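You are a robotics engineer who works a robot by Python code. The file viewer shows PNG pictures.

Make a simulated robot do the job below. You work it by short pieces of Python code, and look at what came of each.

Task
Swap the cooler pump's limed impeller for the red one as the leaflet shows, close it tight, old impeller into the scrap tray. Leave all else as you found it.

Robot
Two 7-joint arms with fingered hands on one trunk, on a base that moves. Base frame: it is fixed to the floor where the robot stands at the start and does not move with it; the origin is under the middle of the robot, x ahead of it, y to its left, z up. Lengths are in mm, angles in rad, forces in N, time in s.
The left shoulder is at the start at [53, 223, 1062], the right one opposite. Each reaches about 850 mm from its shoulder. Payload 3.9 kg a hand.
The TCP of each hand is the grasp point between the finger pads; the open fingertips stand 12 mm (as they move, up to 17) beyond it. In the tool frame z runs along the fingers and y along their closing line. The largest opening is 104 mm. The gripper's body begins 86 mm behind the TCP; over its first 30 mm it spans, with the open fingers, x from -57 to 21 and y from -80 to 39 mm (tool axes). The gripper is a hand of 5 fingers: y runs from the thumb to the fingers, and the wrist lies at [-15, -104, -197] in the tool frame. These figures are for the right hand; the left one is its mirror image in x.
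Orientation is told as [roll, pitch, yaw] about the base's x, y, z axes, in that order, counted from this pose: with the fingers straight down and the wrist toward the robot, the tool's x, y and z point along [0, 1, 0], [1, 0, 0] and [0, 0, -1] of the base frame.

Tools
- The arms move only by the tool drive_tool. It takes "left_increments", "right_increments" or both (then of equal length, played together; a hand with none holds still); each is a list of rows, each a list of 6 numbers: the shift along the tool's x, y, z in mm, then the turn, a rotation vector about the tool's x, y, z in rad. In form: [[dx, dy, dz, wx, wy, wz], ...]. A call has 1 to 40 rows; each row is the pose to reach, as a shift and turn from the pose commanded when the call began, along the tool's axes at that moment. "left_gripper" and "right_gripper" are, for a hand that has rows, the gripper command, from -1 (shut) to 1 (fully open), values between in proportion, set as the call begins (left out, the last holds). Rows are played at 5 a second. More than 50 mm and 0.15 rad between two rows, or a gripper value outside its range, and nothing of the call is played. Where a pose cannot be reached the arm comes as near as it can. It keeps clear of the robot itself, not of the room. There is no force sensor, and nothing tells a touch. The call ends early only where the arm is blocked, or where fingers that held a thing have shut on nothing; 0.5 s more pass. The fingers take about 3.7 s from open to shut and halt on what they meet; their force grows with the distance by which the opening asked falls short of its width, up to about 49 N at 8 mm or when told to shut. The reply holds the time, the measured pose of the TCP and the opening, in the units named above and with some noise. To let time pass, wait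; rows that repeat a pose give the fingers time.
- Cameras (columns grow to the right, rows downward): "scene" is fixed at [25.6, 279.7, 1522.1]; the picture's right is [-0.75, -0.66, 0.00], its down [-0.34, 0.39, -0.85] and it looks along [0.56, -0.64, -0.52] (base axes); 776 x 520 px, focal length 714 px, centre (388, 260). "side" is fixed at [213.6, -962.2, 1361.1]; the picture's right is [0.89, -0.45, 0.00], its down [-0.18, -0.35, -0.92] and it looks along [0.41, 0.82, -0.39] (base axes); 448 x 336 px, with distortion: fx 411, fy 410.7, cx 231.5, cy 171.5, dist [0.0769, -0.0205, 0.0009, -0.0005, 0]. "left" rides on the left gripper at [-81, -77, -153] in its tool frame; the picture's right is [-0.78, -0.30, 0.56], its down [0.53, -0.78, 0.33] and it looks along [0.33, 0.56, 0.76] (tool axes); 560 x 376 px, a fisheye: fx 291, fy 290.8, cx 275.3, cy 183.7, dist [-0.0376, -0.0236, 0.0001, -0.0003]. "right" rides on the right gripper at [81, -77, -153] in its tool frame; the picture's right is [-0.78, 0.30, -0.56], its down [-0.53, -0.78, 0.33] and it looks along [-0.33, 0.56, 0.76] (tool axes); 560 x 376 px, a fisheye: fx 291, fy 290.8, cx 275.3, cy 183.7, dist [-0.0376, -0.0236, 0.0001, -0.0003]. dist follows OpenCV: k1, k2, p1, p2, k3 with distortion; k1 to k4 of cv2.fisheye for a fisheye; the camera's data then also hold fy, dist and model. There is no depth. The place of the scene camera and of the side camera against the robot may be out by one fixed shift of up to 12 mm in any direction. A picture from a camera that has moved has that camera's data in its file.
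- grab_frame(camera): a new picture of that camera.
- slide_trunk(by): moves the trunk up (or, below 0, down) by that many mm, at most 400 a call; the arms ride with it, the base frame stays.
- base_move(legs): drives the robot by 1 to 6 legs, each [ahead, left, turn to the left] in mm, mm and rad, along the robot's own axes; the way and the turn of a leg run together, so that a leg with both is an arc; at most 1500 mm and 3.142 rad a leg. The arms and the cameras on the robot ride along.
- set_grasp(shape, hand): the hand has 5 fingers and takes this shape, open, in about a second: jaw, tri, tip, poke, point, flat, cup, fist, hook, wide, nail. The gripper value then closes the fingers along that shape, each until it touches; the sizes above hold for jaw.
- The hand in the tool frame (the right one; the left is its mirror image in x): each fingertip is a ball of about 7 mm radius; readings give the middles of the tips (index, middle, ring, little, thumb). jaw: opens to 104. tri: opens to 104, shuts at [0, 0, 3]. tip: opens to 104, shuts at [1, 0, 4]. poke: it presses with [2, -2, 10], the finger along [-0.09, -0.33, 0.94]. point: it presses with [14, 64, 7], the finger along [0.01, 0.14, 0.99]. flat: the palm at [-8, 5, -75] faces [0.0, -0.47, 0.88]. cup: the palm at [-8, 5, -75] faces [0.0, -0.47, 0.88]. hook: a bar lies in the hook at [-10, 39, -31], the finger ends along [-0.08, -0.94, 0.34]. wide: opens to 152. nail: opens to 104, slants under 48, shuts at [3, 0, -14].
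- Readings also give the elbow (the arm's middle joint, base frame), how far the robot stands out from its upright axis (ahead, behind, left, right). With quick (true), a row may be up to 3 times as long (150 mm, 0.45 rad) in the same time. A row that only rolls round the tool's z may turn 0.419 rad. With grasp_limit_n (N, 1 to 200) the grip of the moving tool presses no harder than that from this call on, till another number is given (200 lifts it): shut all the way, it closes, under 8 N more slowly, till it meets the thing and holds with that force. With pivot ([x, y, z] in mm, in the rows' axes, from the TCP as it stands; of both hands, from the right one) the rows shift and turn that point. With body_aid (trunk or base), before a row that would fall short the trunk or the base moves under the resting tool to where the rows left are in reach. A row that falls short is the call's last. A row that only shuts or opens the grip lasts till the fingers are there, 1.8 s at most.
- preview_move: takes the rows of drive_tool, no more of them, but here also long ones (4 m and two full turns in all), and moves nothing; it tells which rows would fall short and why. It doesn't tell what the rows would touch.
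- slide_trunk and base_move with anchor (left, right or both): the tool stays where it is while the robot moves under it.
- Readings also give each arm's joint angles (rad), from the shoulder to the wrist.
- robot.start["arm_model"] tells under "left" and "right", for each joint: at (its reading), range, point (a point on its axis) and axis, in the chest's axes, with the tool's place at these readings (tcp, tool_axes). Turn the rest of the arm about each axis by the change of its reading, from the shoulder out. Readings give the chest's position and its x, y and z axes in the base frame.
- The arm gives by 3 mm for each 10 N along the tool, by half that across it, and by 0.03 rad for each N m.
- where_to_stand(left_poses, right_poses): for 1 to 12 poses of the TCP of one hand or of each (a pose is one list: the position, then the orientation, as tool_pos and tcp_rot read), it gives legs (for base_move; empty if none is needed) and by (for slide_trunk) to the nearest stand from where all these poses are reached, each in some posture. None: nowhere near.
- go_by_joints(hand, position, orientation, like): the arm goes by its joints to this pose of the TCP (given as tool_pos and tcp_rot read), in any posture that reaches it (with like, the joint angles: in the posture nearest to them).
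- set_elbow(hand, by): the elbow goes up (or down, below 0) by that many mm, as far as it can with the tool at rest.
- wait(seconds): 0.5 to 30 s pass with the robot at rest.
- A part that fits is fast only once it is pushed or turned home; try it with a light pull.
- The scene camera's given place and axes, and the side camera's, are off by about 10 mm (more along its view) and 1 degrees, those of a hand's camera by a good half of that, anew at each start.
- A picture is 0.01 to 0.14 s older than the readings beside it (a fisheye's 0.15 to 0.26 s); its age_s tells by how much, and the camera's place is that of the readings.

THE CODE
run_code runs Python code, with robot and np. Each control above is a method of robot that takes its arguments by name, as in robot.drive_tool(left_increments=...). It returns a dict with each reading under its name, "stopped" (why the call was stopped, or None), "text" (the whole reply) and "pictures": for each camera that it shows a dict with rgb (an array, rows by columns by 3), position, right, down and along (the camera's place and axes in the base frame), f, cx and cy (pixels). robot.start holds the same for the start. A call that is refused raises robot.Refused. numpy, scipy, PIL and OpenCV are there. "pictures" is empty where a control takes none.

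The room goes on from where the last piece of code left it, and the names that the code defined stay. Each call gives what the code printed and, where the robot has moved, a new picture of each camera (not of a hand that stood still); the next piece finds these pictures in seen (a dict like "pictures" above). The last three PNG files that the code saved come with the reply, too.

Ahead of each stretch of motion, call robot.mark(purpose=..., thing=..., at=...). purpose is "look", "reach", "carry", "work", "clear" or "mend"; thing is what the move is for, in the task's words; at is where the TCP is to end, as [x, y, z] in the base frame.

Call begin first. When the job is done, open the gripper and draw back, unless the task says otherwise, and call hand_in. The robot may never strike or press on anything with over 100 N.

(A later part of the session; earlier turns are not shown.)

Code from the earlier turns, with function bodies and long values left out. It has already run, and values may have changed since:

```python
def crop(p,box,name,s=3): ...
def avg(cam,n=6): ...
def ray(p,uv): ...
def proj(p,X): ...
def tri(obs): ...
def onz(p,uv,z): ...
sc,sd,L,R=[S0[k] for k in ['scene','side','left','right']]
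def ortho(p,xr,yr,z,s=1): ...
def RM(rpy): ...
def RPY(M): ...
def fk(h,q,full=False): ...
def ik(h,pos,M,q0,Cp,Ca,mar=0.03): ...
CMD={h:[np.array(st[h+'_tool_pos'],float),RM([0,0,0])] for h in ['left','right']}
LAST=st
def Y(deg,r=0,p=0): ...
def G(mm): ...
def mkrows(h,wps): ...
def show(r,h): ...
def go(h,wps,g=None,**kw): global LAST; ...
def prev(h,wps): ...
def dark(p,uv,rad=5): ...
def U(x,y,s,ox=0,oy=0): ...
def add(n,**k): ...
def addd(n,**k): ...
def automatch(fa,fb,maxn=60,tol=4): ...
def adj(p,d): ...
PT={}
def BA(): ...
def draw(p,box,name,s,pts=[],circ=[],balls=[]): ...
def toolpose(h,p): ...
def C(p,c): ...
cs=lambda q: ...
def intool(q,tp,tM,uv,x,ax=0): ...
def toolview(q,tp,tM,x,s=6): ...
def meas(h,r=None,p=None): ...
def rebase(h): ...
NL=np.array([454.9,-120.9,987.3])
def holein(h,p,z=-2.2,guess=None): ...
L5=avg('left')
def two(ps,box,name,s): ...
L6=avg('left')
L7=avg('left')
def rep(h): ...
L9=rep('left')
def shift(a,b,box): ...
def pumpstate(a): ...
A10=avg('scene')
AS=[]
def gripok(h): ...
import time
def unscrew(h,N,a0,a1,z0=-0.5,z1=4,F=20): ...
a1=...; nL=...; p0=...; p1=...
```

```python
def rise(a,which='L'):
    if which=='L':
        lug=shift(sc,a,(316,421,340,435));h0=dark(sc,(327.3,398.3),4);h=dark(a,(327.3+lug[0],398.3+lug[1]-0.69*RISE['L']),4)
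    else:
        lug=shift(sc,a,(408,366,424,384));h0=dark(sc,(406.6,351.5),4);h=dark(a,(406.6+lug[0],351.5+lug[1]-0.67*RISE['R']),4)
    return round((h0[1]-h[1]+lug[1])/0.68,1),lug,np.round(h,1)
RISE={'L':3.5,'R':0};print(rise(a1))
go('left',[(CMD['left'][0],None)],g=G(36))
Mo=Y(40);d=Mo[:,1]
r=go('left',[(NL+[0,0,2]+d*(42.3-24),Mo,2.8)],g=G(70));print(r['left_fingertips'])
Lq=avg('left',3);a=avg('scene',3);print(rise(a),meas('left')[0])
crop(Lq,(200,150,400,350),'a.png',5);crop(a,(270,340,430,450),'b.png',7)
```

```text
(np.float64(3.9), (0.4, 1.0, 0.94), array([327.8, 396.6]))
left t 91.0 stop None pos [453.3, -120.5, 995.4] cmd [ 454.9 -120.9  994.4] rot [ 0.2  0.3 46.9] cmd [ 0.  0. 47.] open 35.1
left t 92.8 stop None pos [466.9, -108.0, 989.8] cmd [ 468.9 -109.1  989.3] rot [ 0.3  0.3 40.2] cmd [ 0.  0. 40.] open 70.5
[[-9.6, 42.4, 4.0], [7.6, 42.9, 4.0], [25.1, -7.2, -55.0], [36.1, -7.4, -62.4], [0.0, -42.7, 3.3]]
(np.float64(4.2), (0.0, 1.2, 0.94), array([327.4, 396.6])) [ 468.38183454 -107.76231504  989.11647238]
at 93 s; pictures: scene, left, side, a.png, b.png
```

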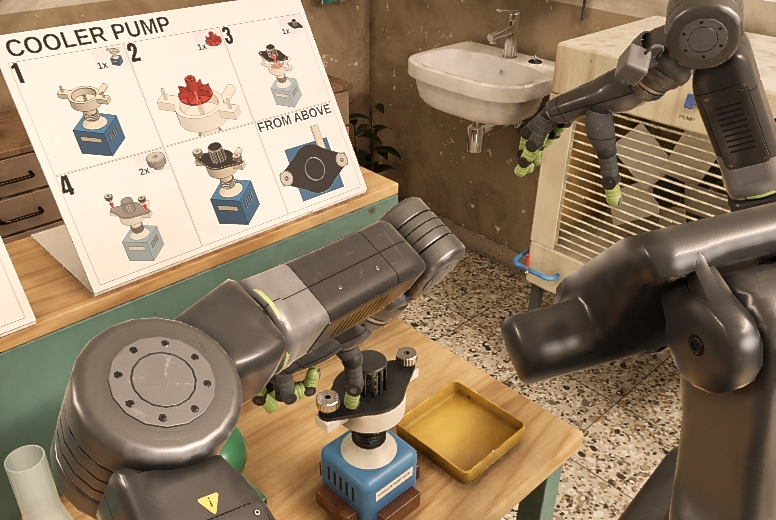

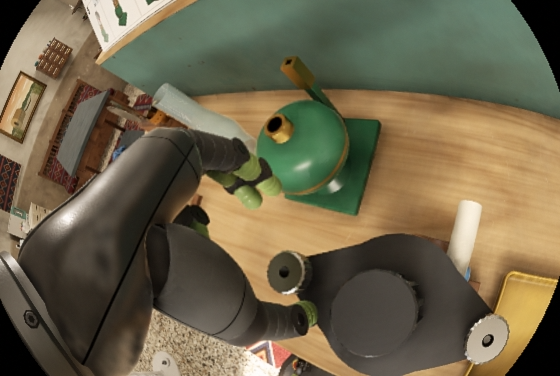

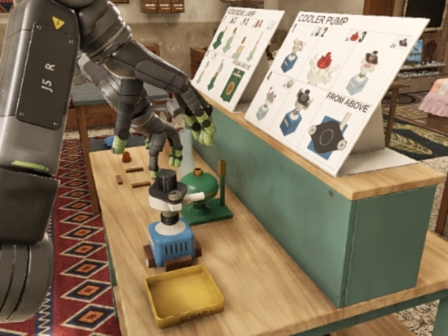

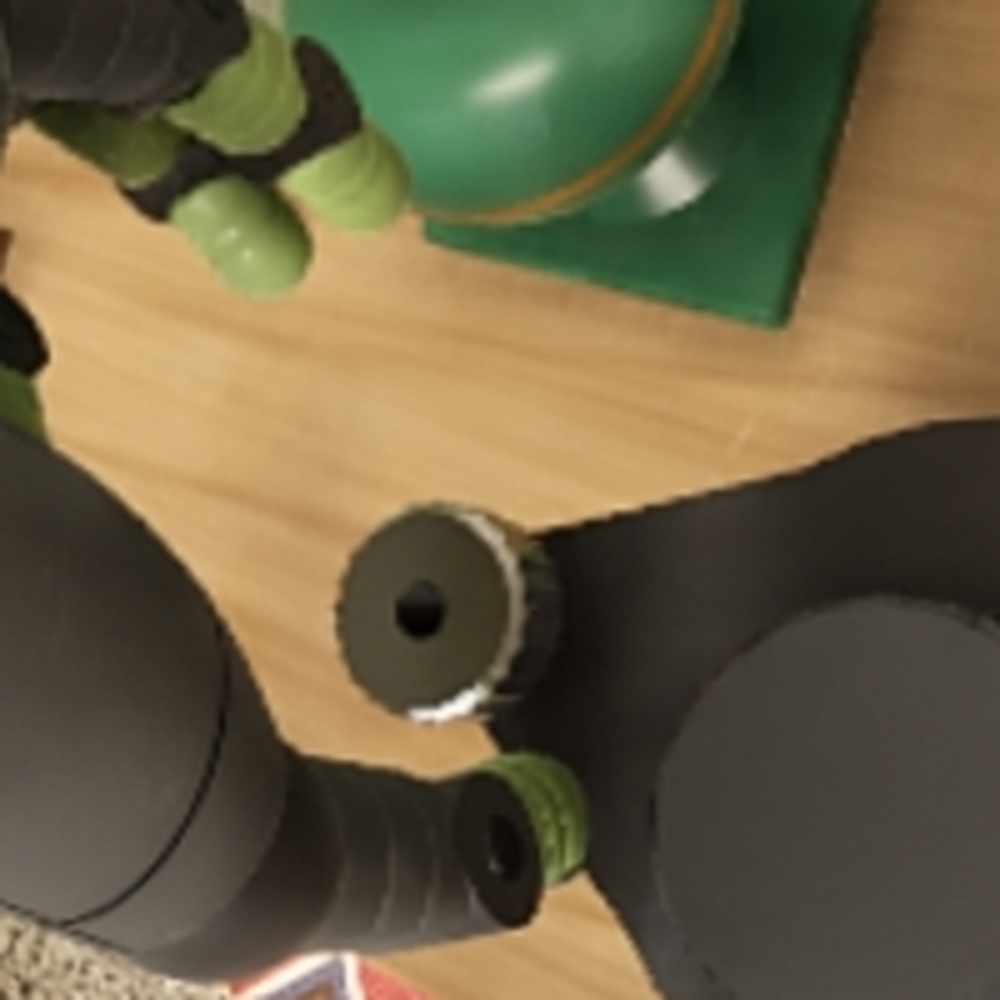

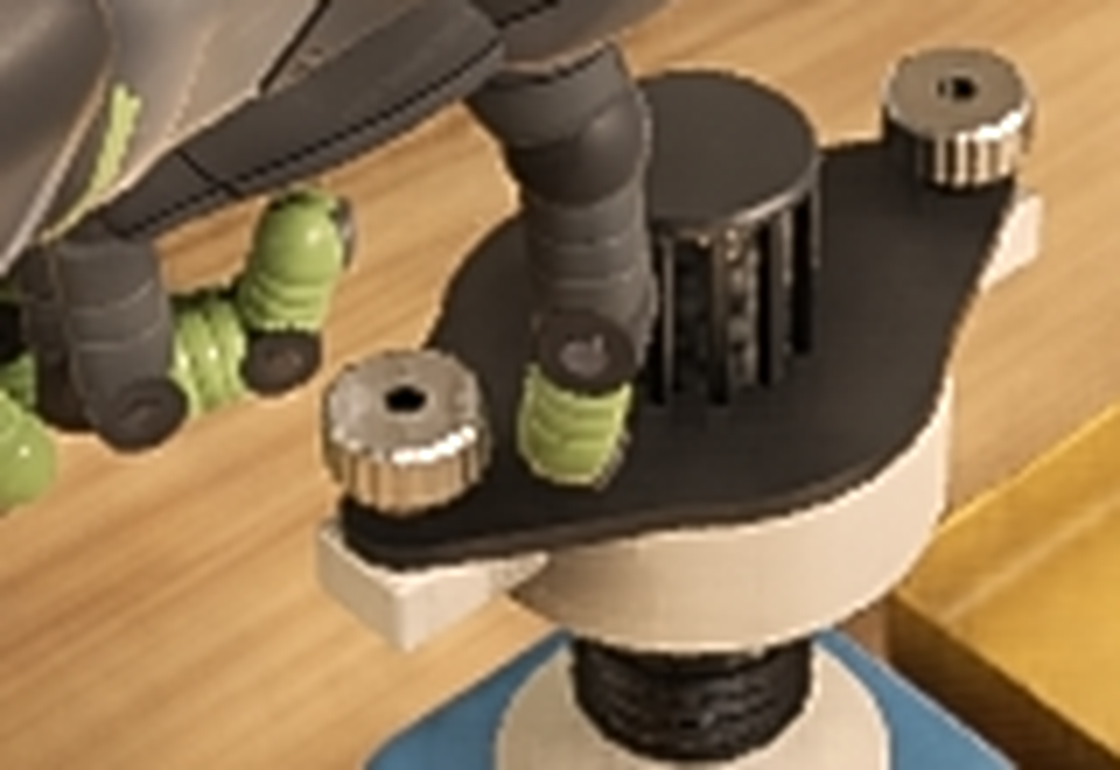

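```python
def orbit_wps(N,M,th0,turns,rad,z0,dz,sg=1,ty=42.7,step=18):
    n=int(round(turns*360/step));w=[]
    for i in range(n+1):
        th=np.radians(th0+sg*step*i)
        w.append((N+M[:,1]*ty+[rad*np.cos(th),rad*np.sin(th),z0+dz*i/n],M))
    return w
w=orbit_wps(NL,Mo,220,1,16.5,2.5,1.2)
prev('left',w)
r=go('left',w);a=avg('scene',3);Lq=avg('left',3);print(rise(a),meas('left')[0],r['left_fingertips'][4]);pumpstate(a)
crop(Lq,(200,150,400,350),'a.png',5);crop(a,(270,340,430,450),'b.png',7)
```

```text
every row is in reach
left fingertips at the last pose, as now bent (base frame): [[511.0, -83.0, 987.0], [500.0, -70.0, 987.0], [451.0, -88.0, 1046.0], [444.0, -80.0, 1053.0], [440.0, -131.0, 988.0]]
left t 97.5 stop None pos [473.3, -103.4, 990.6] cmd [ 475.  -104.1  991. ] rot [ 0.2  0.2 39.9] cmd [ 0.  0. 40.] open 72.3
(np.float64(4.6), (0.0, 1.2, 0.92), array([327.4, 396.4])) [ 474.26576433 -103.75817168  989.84994815] [0.0, -43.5, 2.5]
   pump: lugL (0.0, 1.0, 0.96) lugR (0.0, 0.8, 0.99) label (0.0, 0.8, 0.98)
at 98 s; pictures: scene, left, side, a.png, b.png
```

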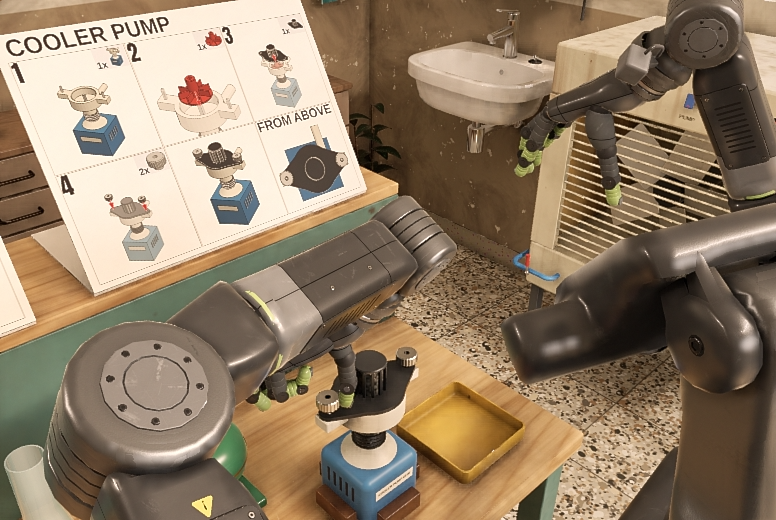

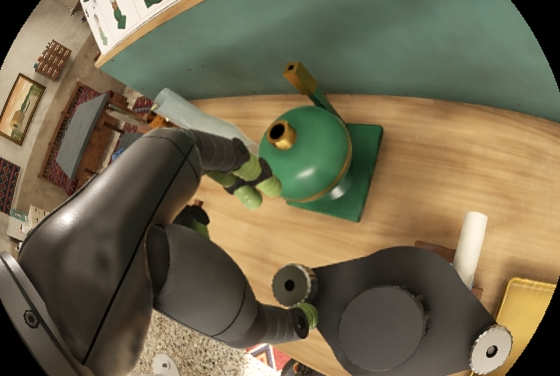

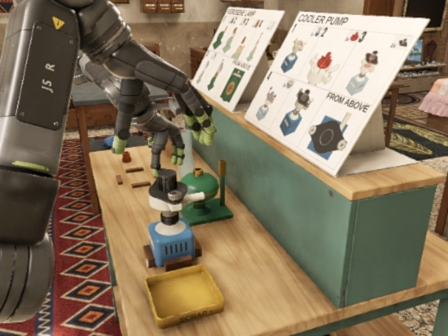

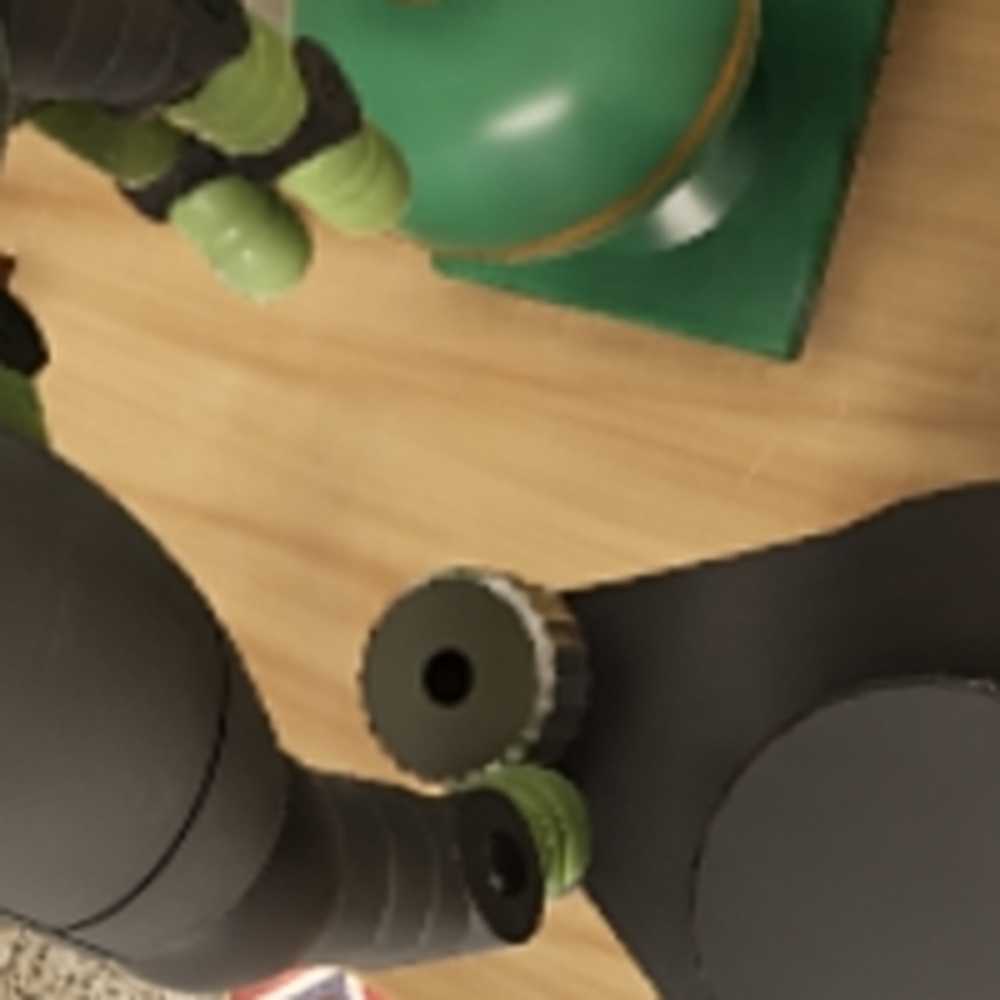

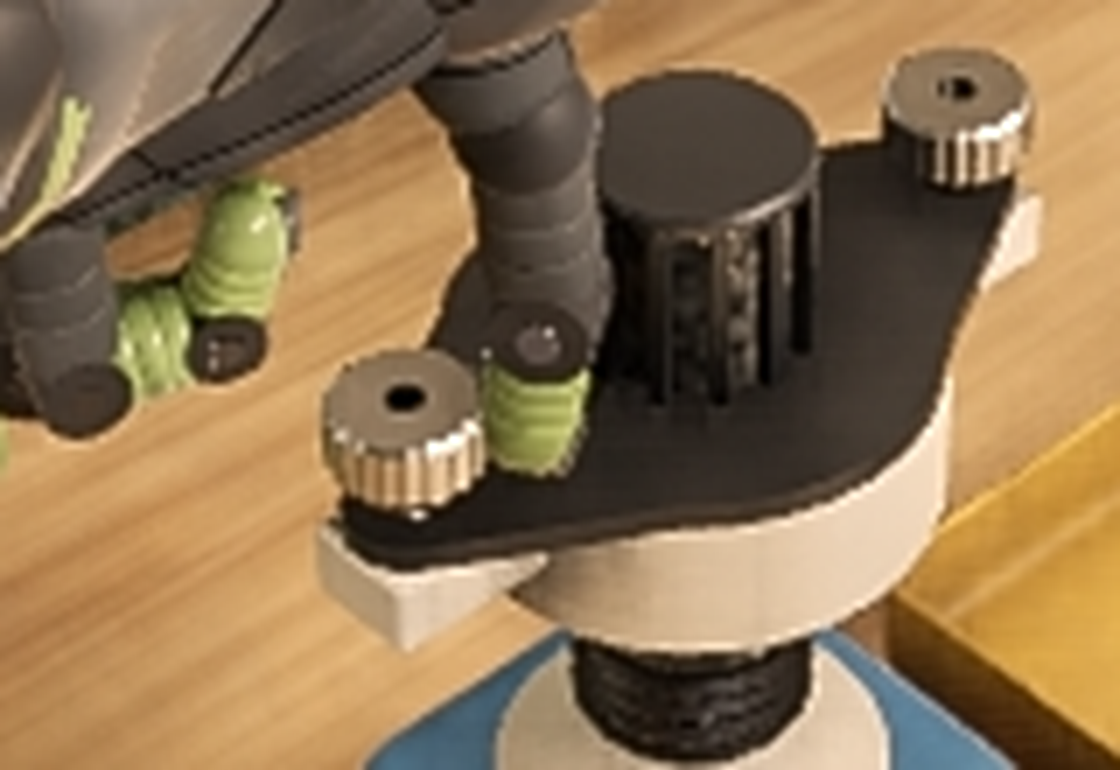

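```python
go('left',[(NL+[0.5,-0.5,3.2],Mo,13)],g=G(40))
go('left',[(CMD['left'][0],None)],g=G(14),grasp_limit_n=15);p0=rep('left')
go('left',[(CMD['left'][0]+[0,0,5],Y(47),2.5)]);p1=rep('left');a=avg('scene',3);pumpstate(a)
two([p0,p1],(210,160,370,320),'a.png',5);crop(a,(270,340,430,450),'b.png',7)
```

```text
left t 98.7 stop None pos [451.9, -120.0, 988.7] cmd [ 455.4 -121.4  990.5] rot [ 0.1  0.1 40.1] cmd [ 0.  0. 40.] open 48.0
left t 100.0 stop None pos [452.4, -119.8, 988.4] cmd [ 455.4 -121.4  990.5] rot [ 0.1  0.1 40.1] cmd [ 0.  0. 40.] open 16.8
   tips [[-8.6, 15.8, 4.4], [9.4, 15.4, 4.2], [-0.6, -18.2, 3.4]] [ 453.3 -119.8  988.9] (array([274.4, 245.7]), array([ 0.9,  0.4, -2.2]))
left t 101.0 stop None pos [452.8, -121.4, 991.7] cmd [ 455.4 -121.4  995.5] rot [ 0.1  0.2 46.8] cmd [ 0.  0. 47.] open 17.2
   tips [[-8.7, 13.6, 3.6], [7.5, 15.6, 4.1], [-0.6, -18.0, 4.0]] [ 453.6 -120.1  991.6] (array([276.5, 246.4]), array([-0.3, -0.7, -2.2]))
   pump: lugL (1.0, 0.2, 0.95) lugR (1.0, 0.6, 0.98) label (0.0, 0.8, 0.98)
at 101 s; pictures: scene, left, side, a.png, b.png
```

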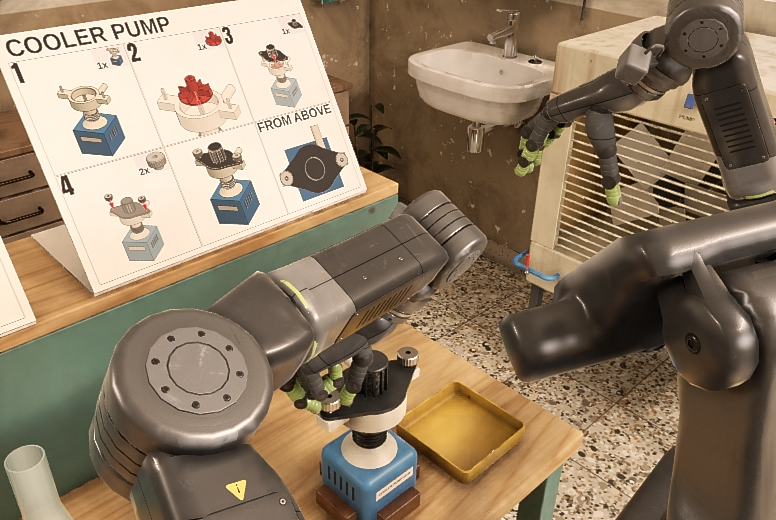

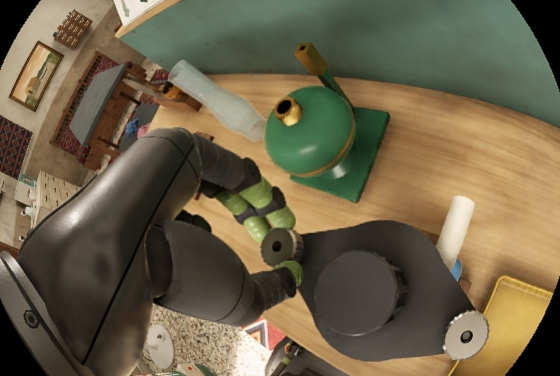

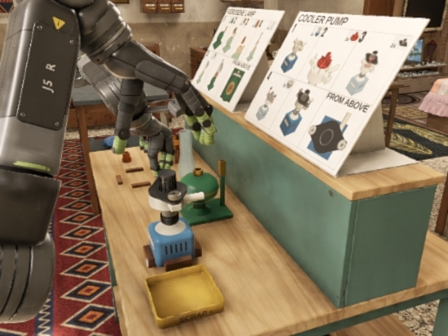

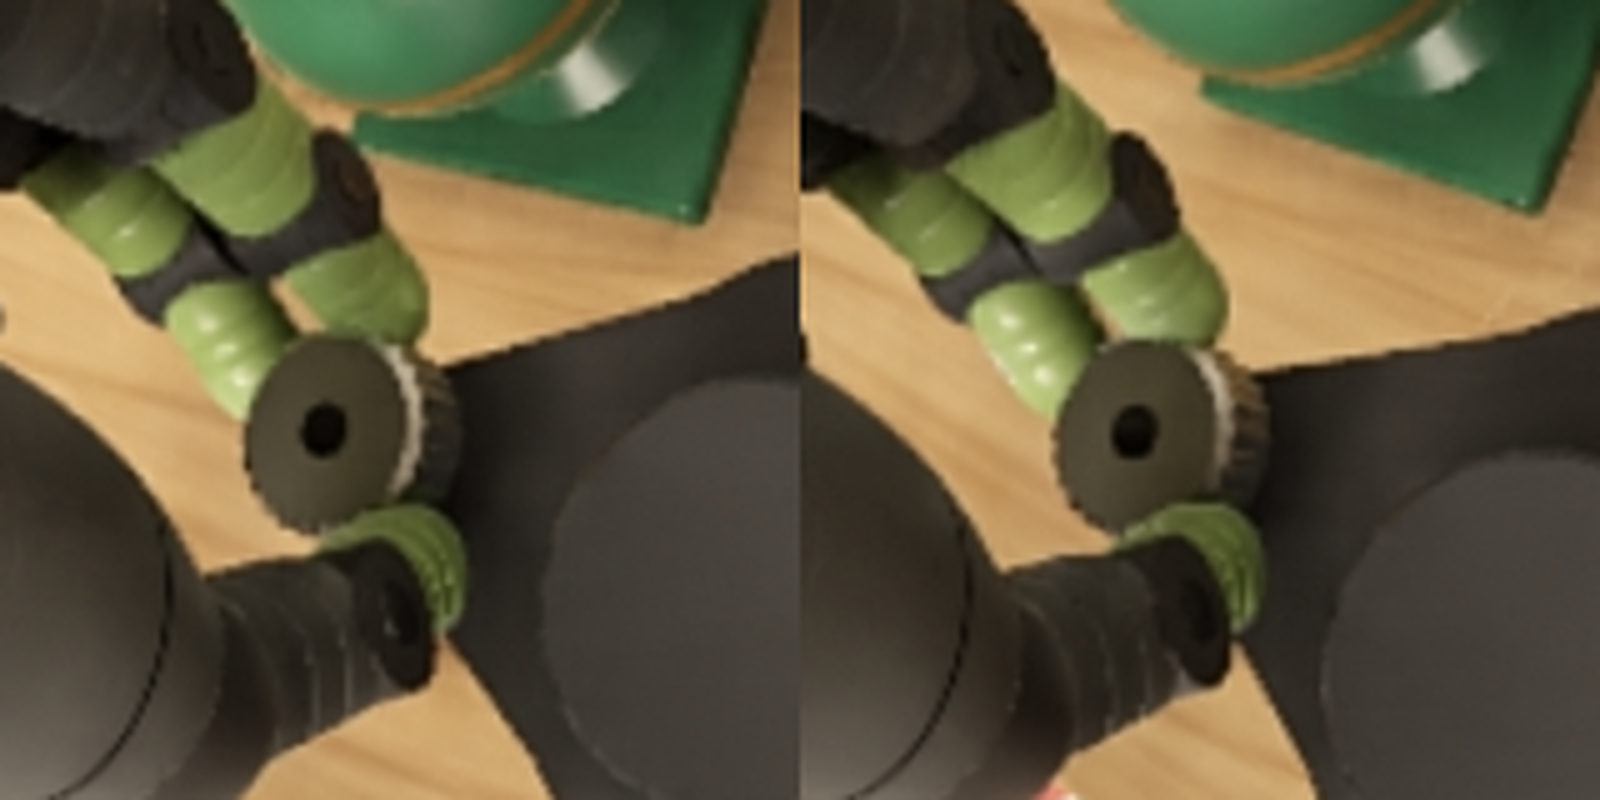

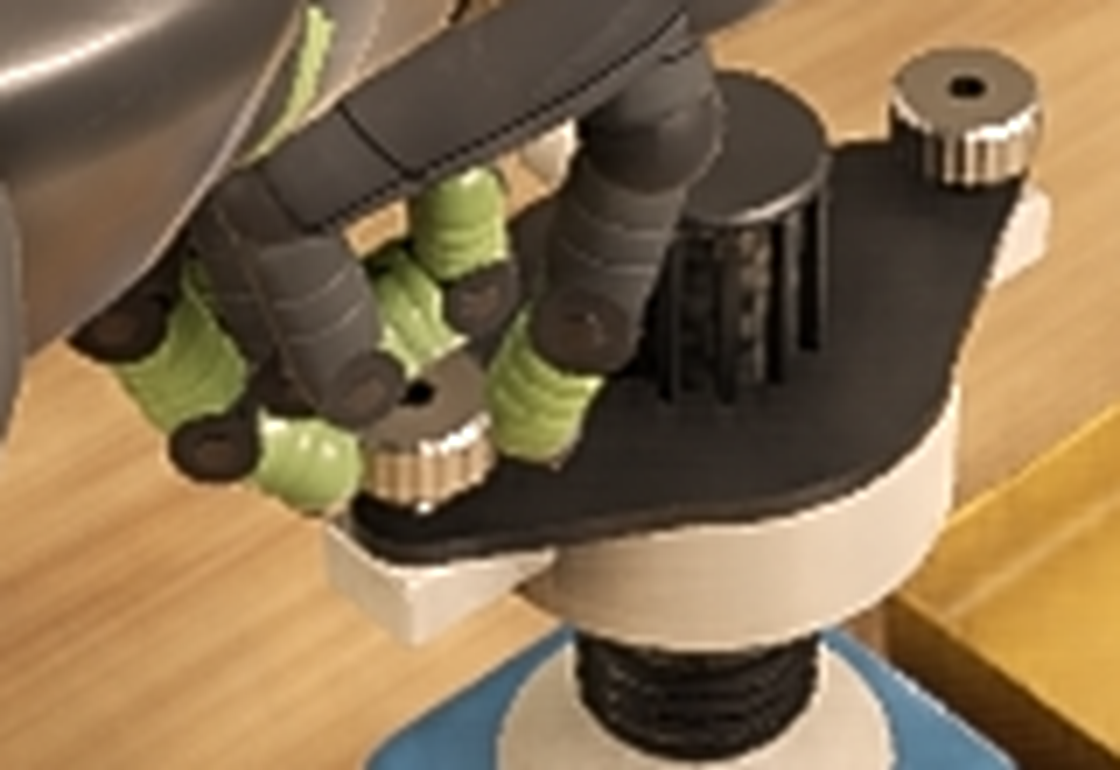

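```python
go('left',[(CMD['left'][0],None)],g=G(36))
r=go('left',[(NL+[0,0,2.5]+d*(42.7-21),Mo,3.2)],g=G(70));a=avg('scene',3);print(rise(a))
w=orbit_wps(NL+[0.3,-0.3,0],Mo,220,1,14.3,3,1.2,step=15)
r=go('left',w);a=avg('scene',3);Lq=avg('left',3);RISE['L']=5;print(rise(a),meas('left')[0],r['left_fingertips'][4]);pumpstate(a)
crop(Lq,(200,150,400,350),'a.png',5);crop(a,(270,340,430,450),'b.png',7)
```

```text
left t 102.5 stop None pos [452.3, -119.9, 996.3] cmd [ 455.4 -121.4  995.5] rot [ 0.2  0.2 47. ] cmd [ 0.  0. 47.] open 35.6
left t 104.5 stop None pos [469.1, -105.1, 989.2] cmd [ 471.5 -107.   989.8] rot [ 0.2  0.1 40.1] cmd [ 0.  0. 40.] open 69.0
(np.float64(4.6), (0.2, 1.2, 0.93), array([327.4, 396.4]))
left t 109.8 stop None pos [473.7, -101.8, 990.6] cmd [ 477.  -102.9  991.5] rot [ 0.2  0.2 39.9] cmd [ 0.  0. 40.] open 70.4
(np.float64(5.6), (-0.4, 0.4, 0.95), array([324.9, 394.9])) [ 474.9500182  -102.15552976  990.95525545] [-1.5, -44.5, 2.9]
   pump: lugL (-0.4, 0.2, 0.96) lugR (0.2, 0.6, 0.98) label (0.0, 0.4, 0.98)
at 110 s; pictures: scene, left, side, a.png, b.png
```

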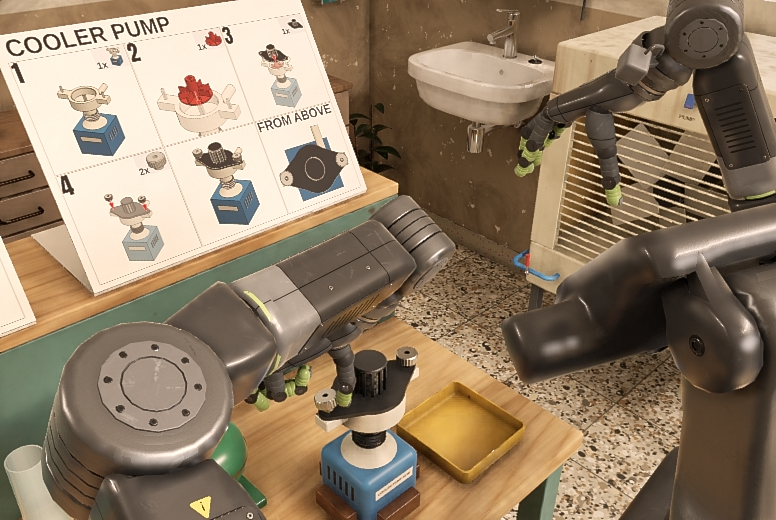

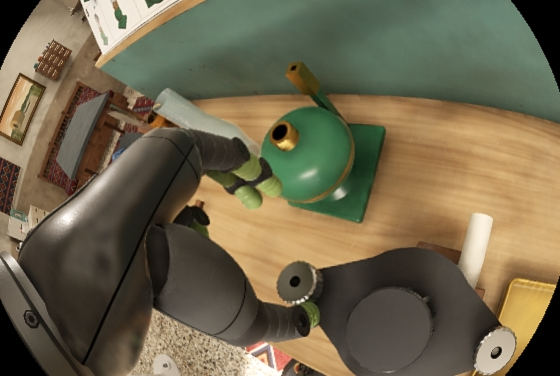

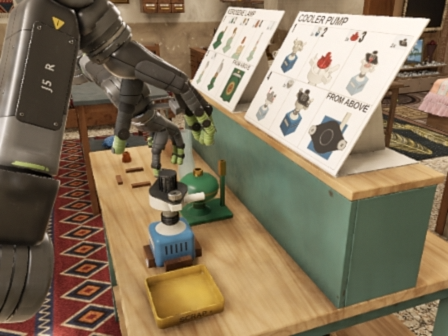

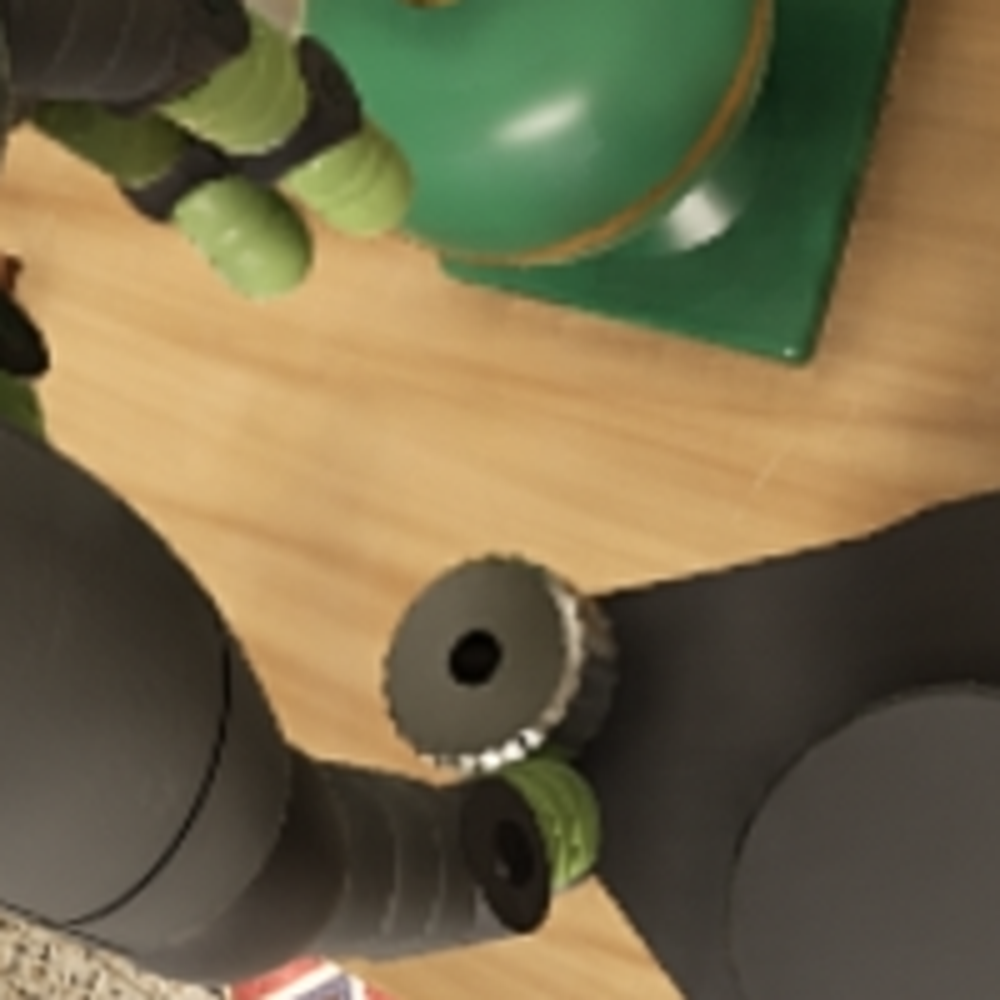

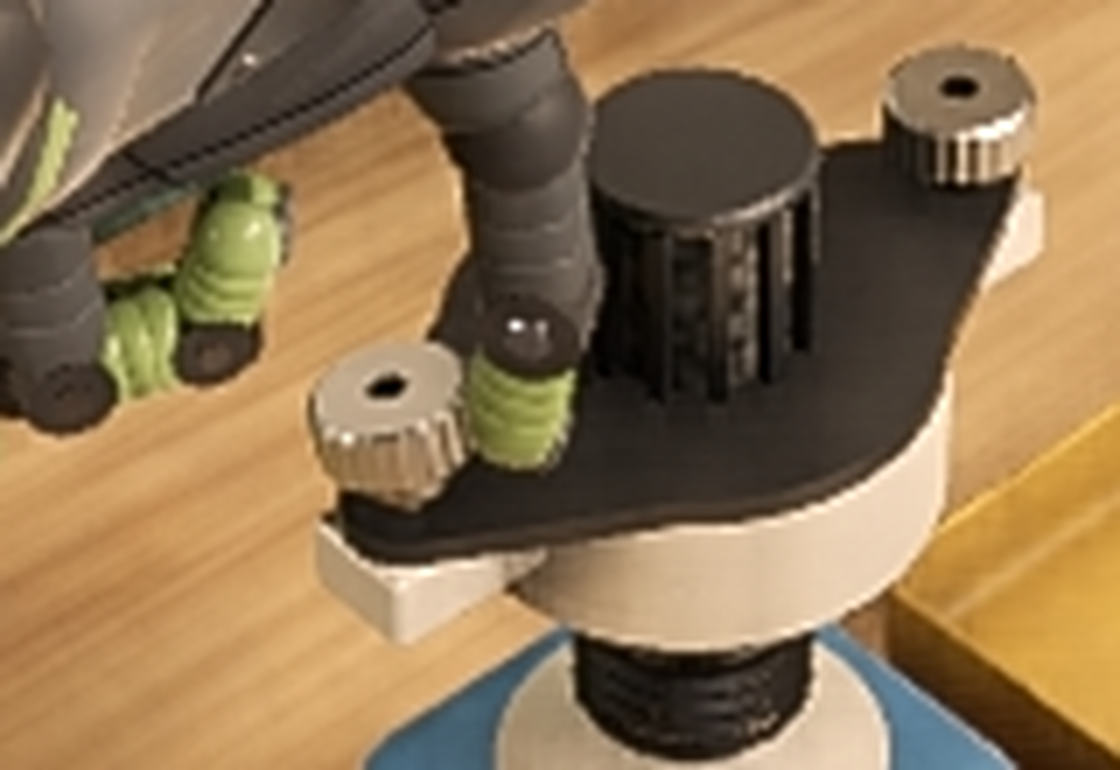

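```python
go('left',[(CMD['left'][0]-d*6,Mo,3),(NL+[1.5,-1,3.5],Mo,12)]);a=avg('scene',3);print(rise(a));pumpstate(a);p0=rep('left')
crop(p0,(200,150,400,350),'a.png',5);crop(a,(270,340,430,450),'b.png',7)
```

```text
left t 111.0 stop None pos [452.3, -122.3, 990.8] cmd [ 456.4 -121.9  990.8] rot [ 0.2  0.1 40.1] cmd [ 0.  0. 40.] open 72.9
(np.float64(4.6), (-0.4, 0.4, 0.97), array([327.5, 395.6]))
   pump: lugL (-0.4, 0.2, 0.96) lugR (0.2, 0.6, 0.98) label (0.0, 0.4, 0.98)
   tips [[-9.4, 40.9, 3.9], [8.3, 42.0, 3.7], [-0.9, -43.6, 4.3]] [ 452.5 -121.9  991.1] (array([276.7, 249.8]), array([ 0.3, -2.6, -2.2]))
at 111 s; pictures: scene, left, side, a.png, b.png
```

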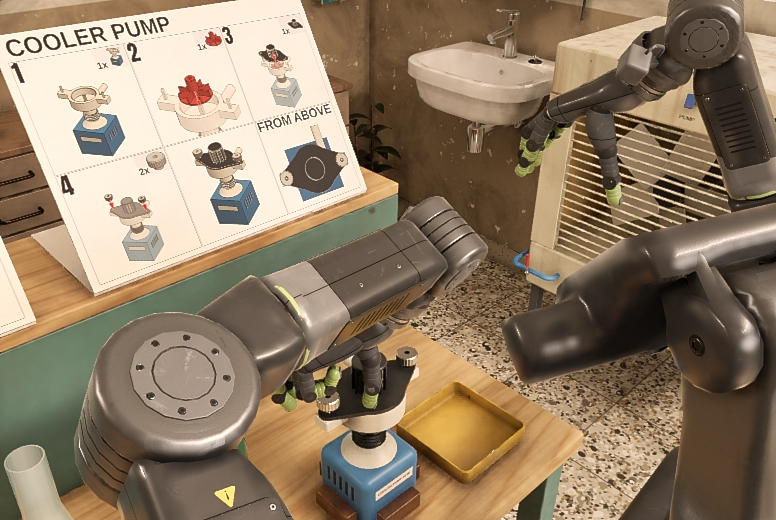

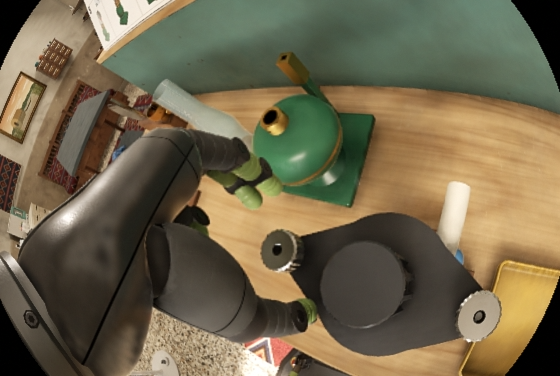

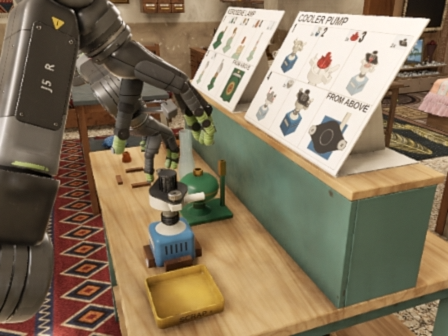

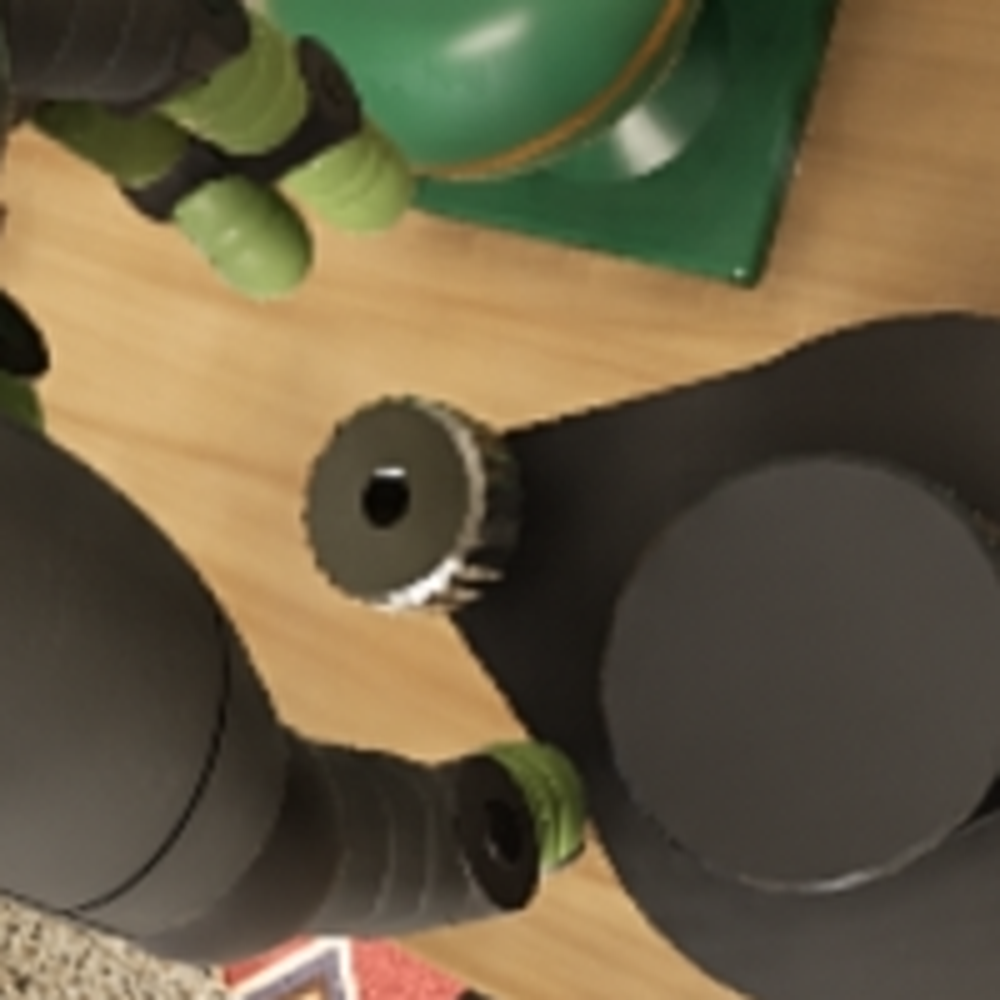

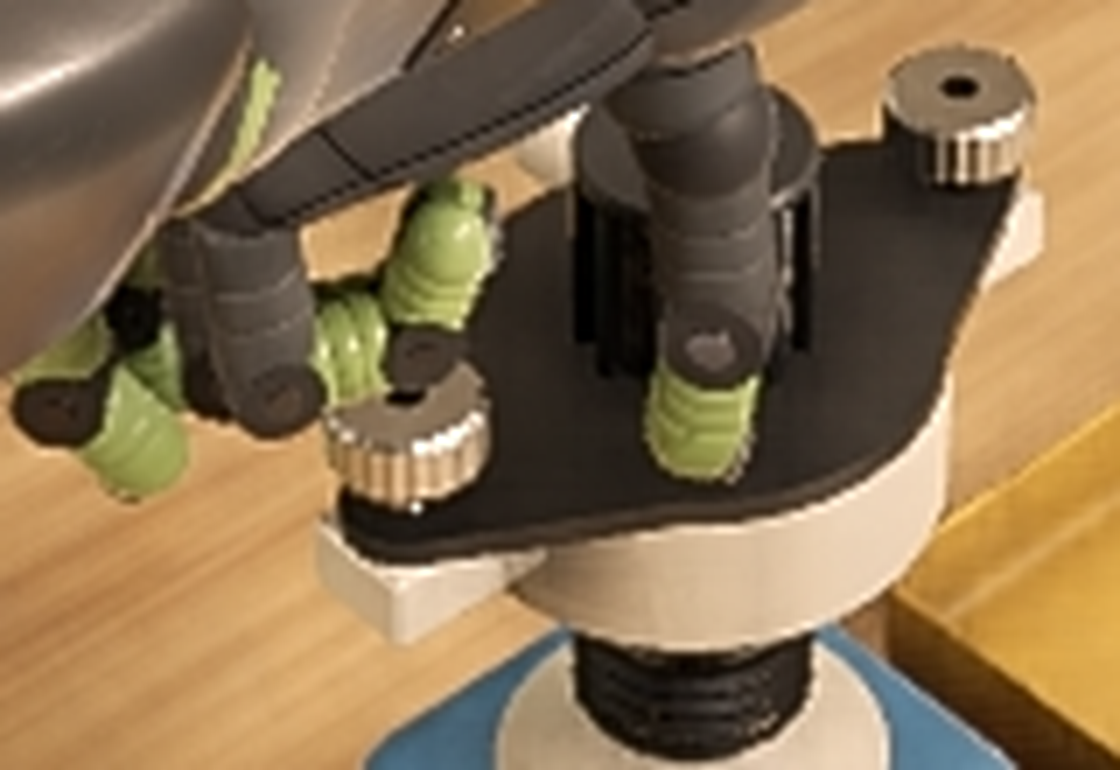

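```python
p0=rep('left');hx=holein('left',p0,-3)[1]
go('left',[(CMD['left'][0]+Mo@[hx[0],hx[1]-0.3,0]*0.7,Y(25),35,0.3)],g=G(36));p0=rep('left')
go('left',[(CMD['left'][0],None)],g=G(14),grasp_limit_n=15);p0=rep('left')
go('left',[(CMD['left'][0]+[0,0,6],Y(47),2)]);p1=rep('left');a=avg('scene',3);pumpstate(a)
two([p0,p1],(210,160,370,320),'a.png',5);crop(a,(270,340,430,450),'b.png',7)
```

```text
tips [[-9.4, 40.9, 3.9], [8.3, 42.0, 3.7], [-0.9, -43.6, 4.3]] [ 452.5 -121.9  991.1] (array([276.7, 249.8]), array([ 0.3, -2.6, -2.2]))
Traceback (most recent call last):
  File "code29", line 3, in <module>
    go('left',[(CMD['left'][0]+Mo@[hx[0],hx[1]-0.3,0]*0.7,Y(25),35,0.3)],g=G(36));p0=rep('left')
    ~~^^^^^^^^^^^^^^^^^^^^^^^^^^^^^^^^^^^^^^^^^^^^^^^^^^^^^^^^^^^^^^^^^^^^^^^^^^^
  File "code8", line 27, in go
    r=robot.drive_tool(**a,**kw);LAST=r
Refused: row 1 steps farther than a row can; nothing moved
at 111 s; pictures: scene, side
```

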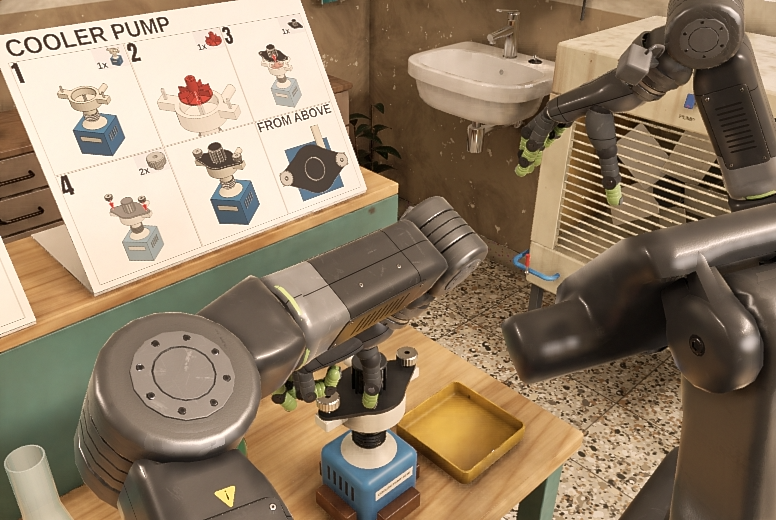

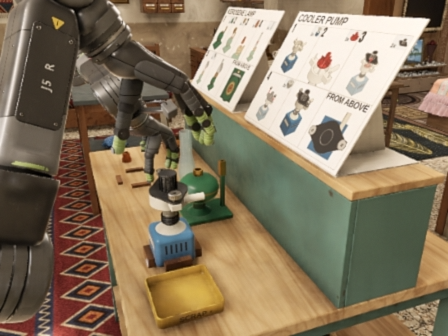

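```python
for nm,p in [('L5',L5),('L6',L6),('L9',L9),('Lq',Lq),('p0',p0)]:
    q=C(p,'left');o=[]
    for k in ['lamp','post']:
        u=proj(q,PT[k]);o.append((np.array(dark(p,u-[3,0],9 if k=='lamp' else 4))-u).round(1))
    print(nm,o,p['age_s'],toolpose('left',p)[0].round(1))
time.sleep(0.5);p=robot.grab_frame(camera='left');print(p['taken'] if not isinstance(p['taken'],dict) else p['taken'].keys());p=p['pictures']['left'];print(holein('left',p),toolpose('left',p)[0])
print(tri([(C(p,'left'),holein('left',p)[0]),(C(a,'scene'),rise(a)[2])]))
```

```text
L5 [array([-3.7,  1. ]), array([-4.6,  1. ])] 0.22 [ 457.  -120.3  988. ]
L6 [array([-0. ,  1.5]), array([-0.6,  1.4])] 0.204 [ 454.4 -120.4  986.2]
L9 [array([-3.1,  1.3]), array([-4.3,  1. ])] 0.205 [ 454.3 -120.5  986.3]
Lq [array([ 0.7, -0.9]), array([ 0.2, -1. ])] 0.209 [ 476.2 -102.5  991.3]
p0 [array([-0.7,  3.5]), array([-1.1,  2. ])] 0.22 [ 452.7 -121.5  991.4]

(array([276.7, 249.8]), array([ 0.3, -2.6, -2.2])) [ 452.65456641 -121.52928427  991.36953887]
(array([ 452.5, -121.1,  993.3]), [2.5, 2.5])
at 111 s; pictures: none, as the robot has not moved
```

```python
go('left',[(NL+[1.5,-0.6,3.6],Y(25),35,0.07)],g=G(36))
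go('left',[(CMD['left'][0],None)],g=G(14),grasp_limit_n=15);p0=rep('left')
go('left',[(CMD['left'][0]+[0,0,6],Y(47),1.5)]);p1=rep('left');a=avg('scene',3);pumpstate(a)
two([p0,p1],(210,160,370,320),'a.png',5);crop(a,(270,340,430,450),'b.png',7)
```

```text
left t 112.3 stop None pos [454.0, -120.0, 991.3] cmd [ 456.4 -121.5  990.9] rot [ 0.4  0.1 25.2] cmd [ 0.  0. 25.] open 35.8
left t 113.7 stop None pos [453.3, -120.5, 990.8] cmd [ 456.4 -121.5  990.9] rot [ 0.4  0.1 25.3] cmd [ 0.  0. 25.] open 19.5
   tips [[-8.4, 14.7, 3.3], [8.0, 17.6, 3.0], [-0.1, -16.4, 3.3]] [ 454.4 -120.6  990.4] (array([274.3, 244.1]), array([ 0.6,  1.3, -2.2]))
left t 114.9 stop None pos [454.9, -120.8, 996.1] cmd [ 456.4 -121.5  996.9] rot [ 0.2  0.1 47.2] cmd [ 0.  0. 47.] open 19.1
   tips [[-7.7, 15.9, 3.8], [8.7, 17.4, 2.7], [0.0, -16.0, 2.9]] [ 455.7 -120.7  995.6] (array([274.7, 244.8]), array([ 0.5,  0.8, -2.2]))
   pump: lugL (-0.4, 0.2, 0.96) lugR (0.2, 0.6, 0.98) label (0.0, 0.4, 0.98)
at 115 s; pictures: scene, left, side, a.png, b.png
```

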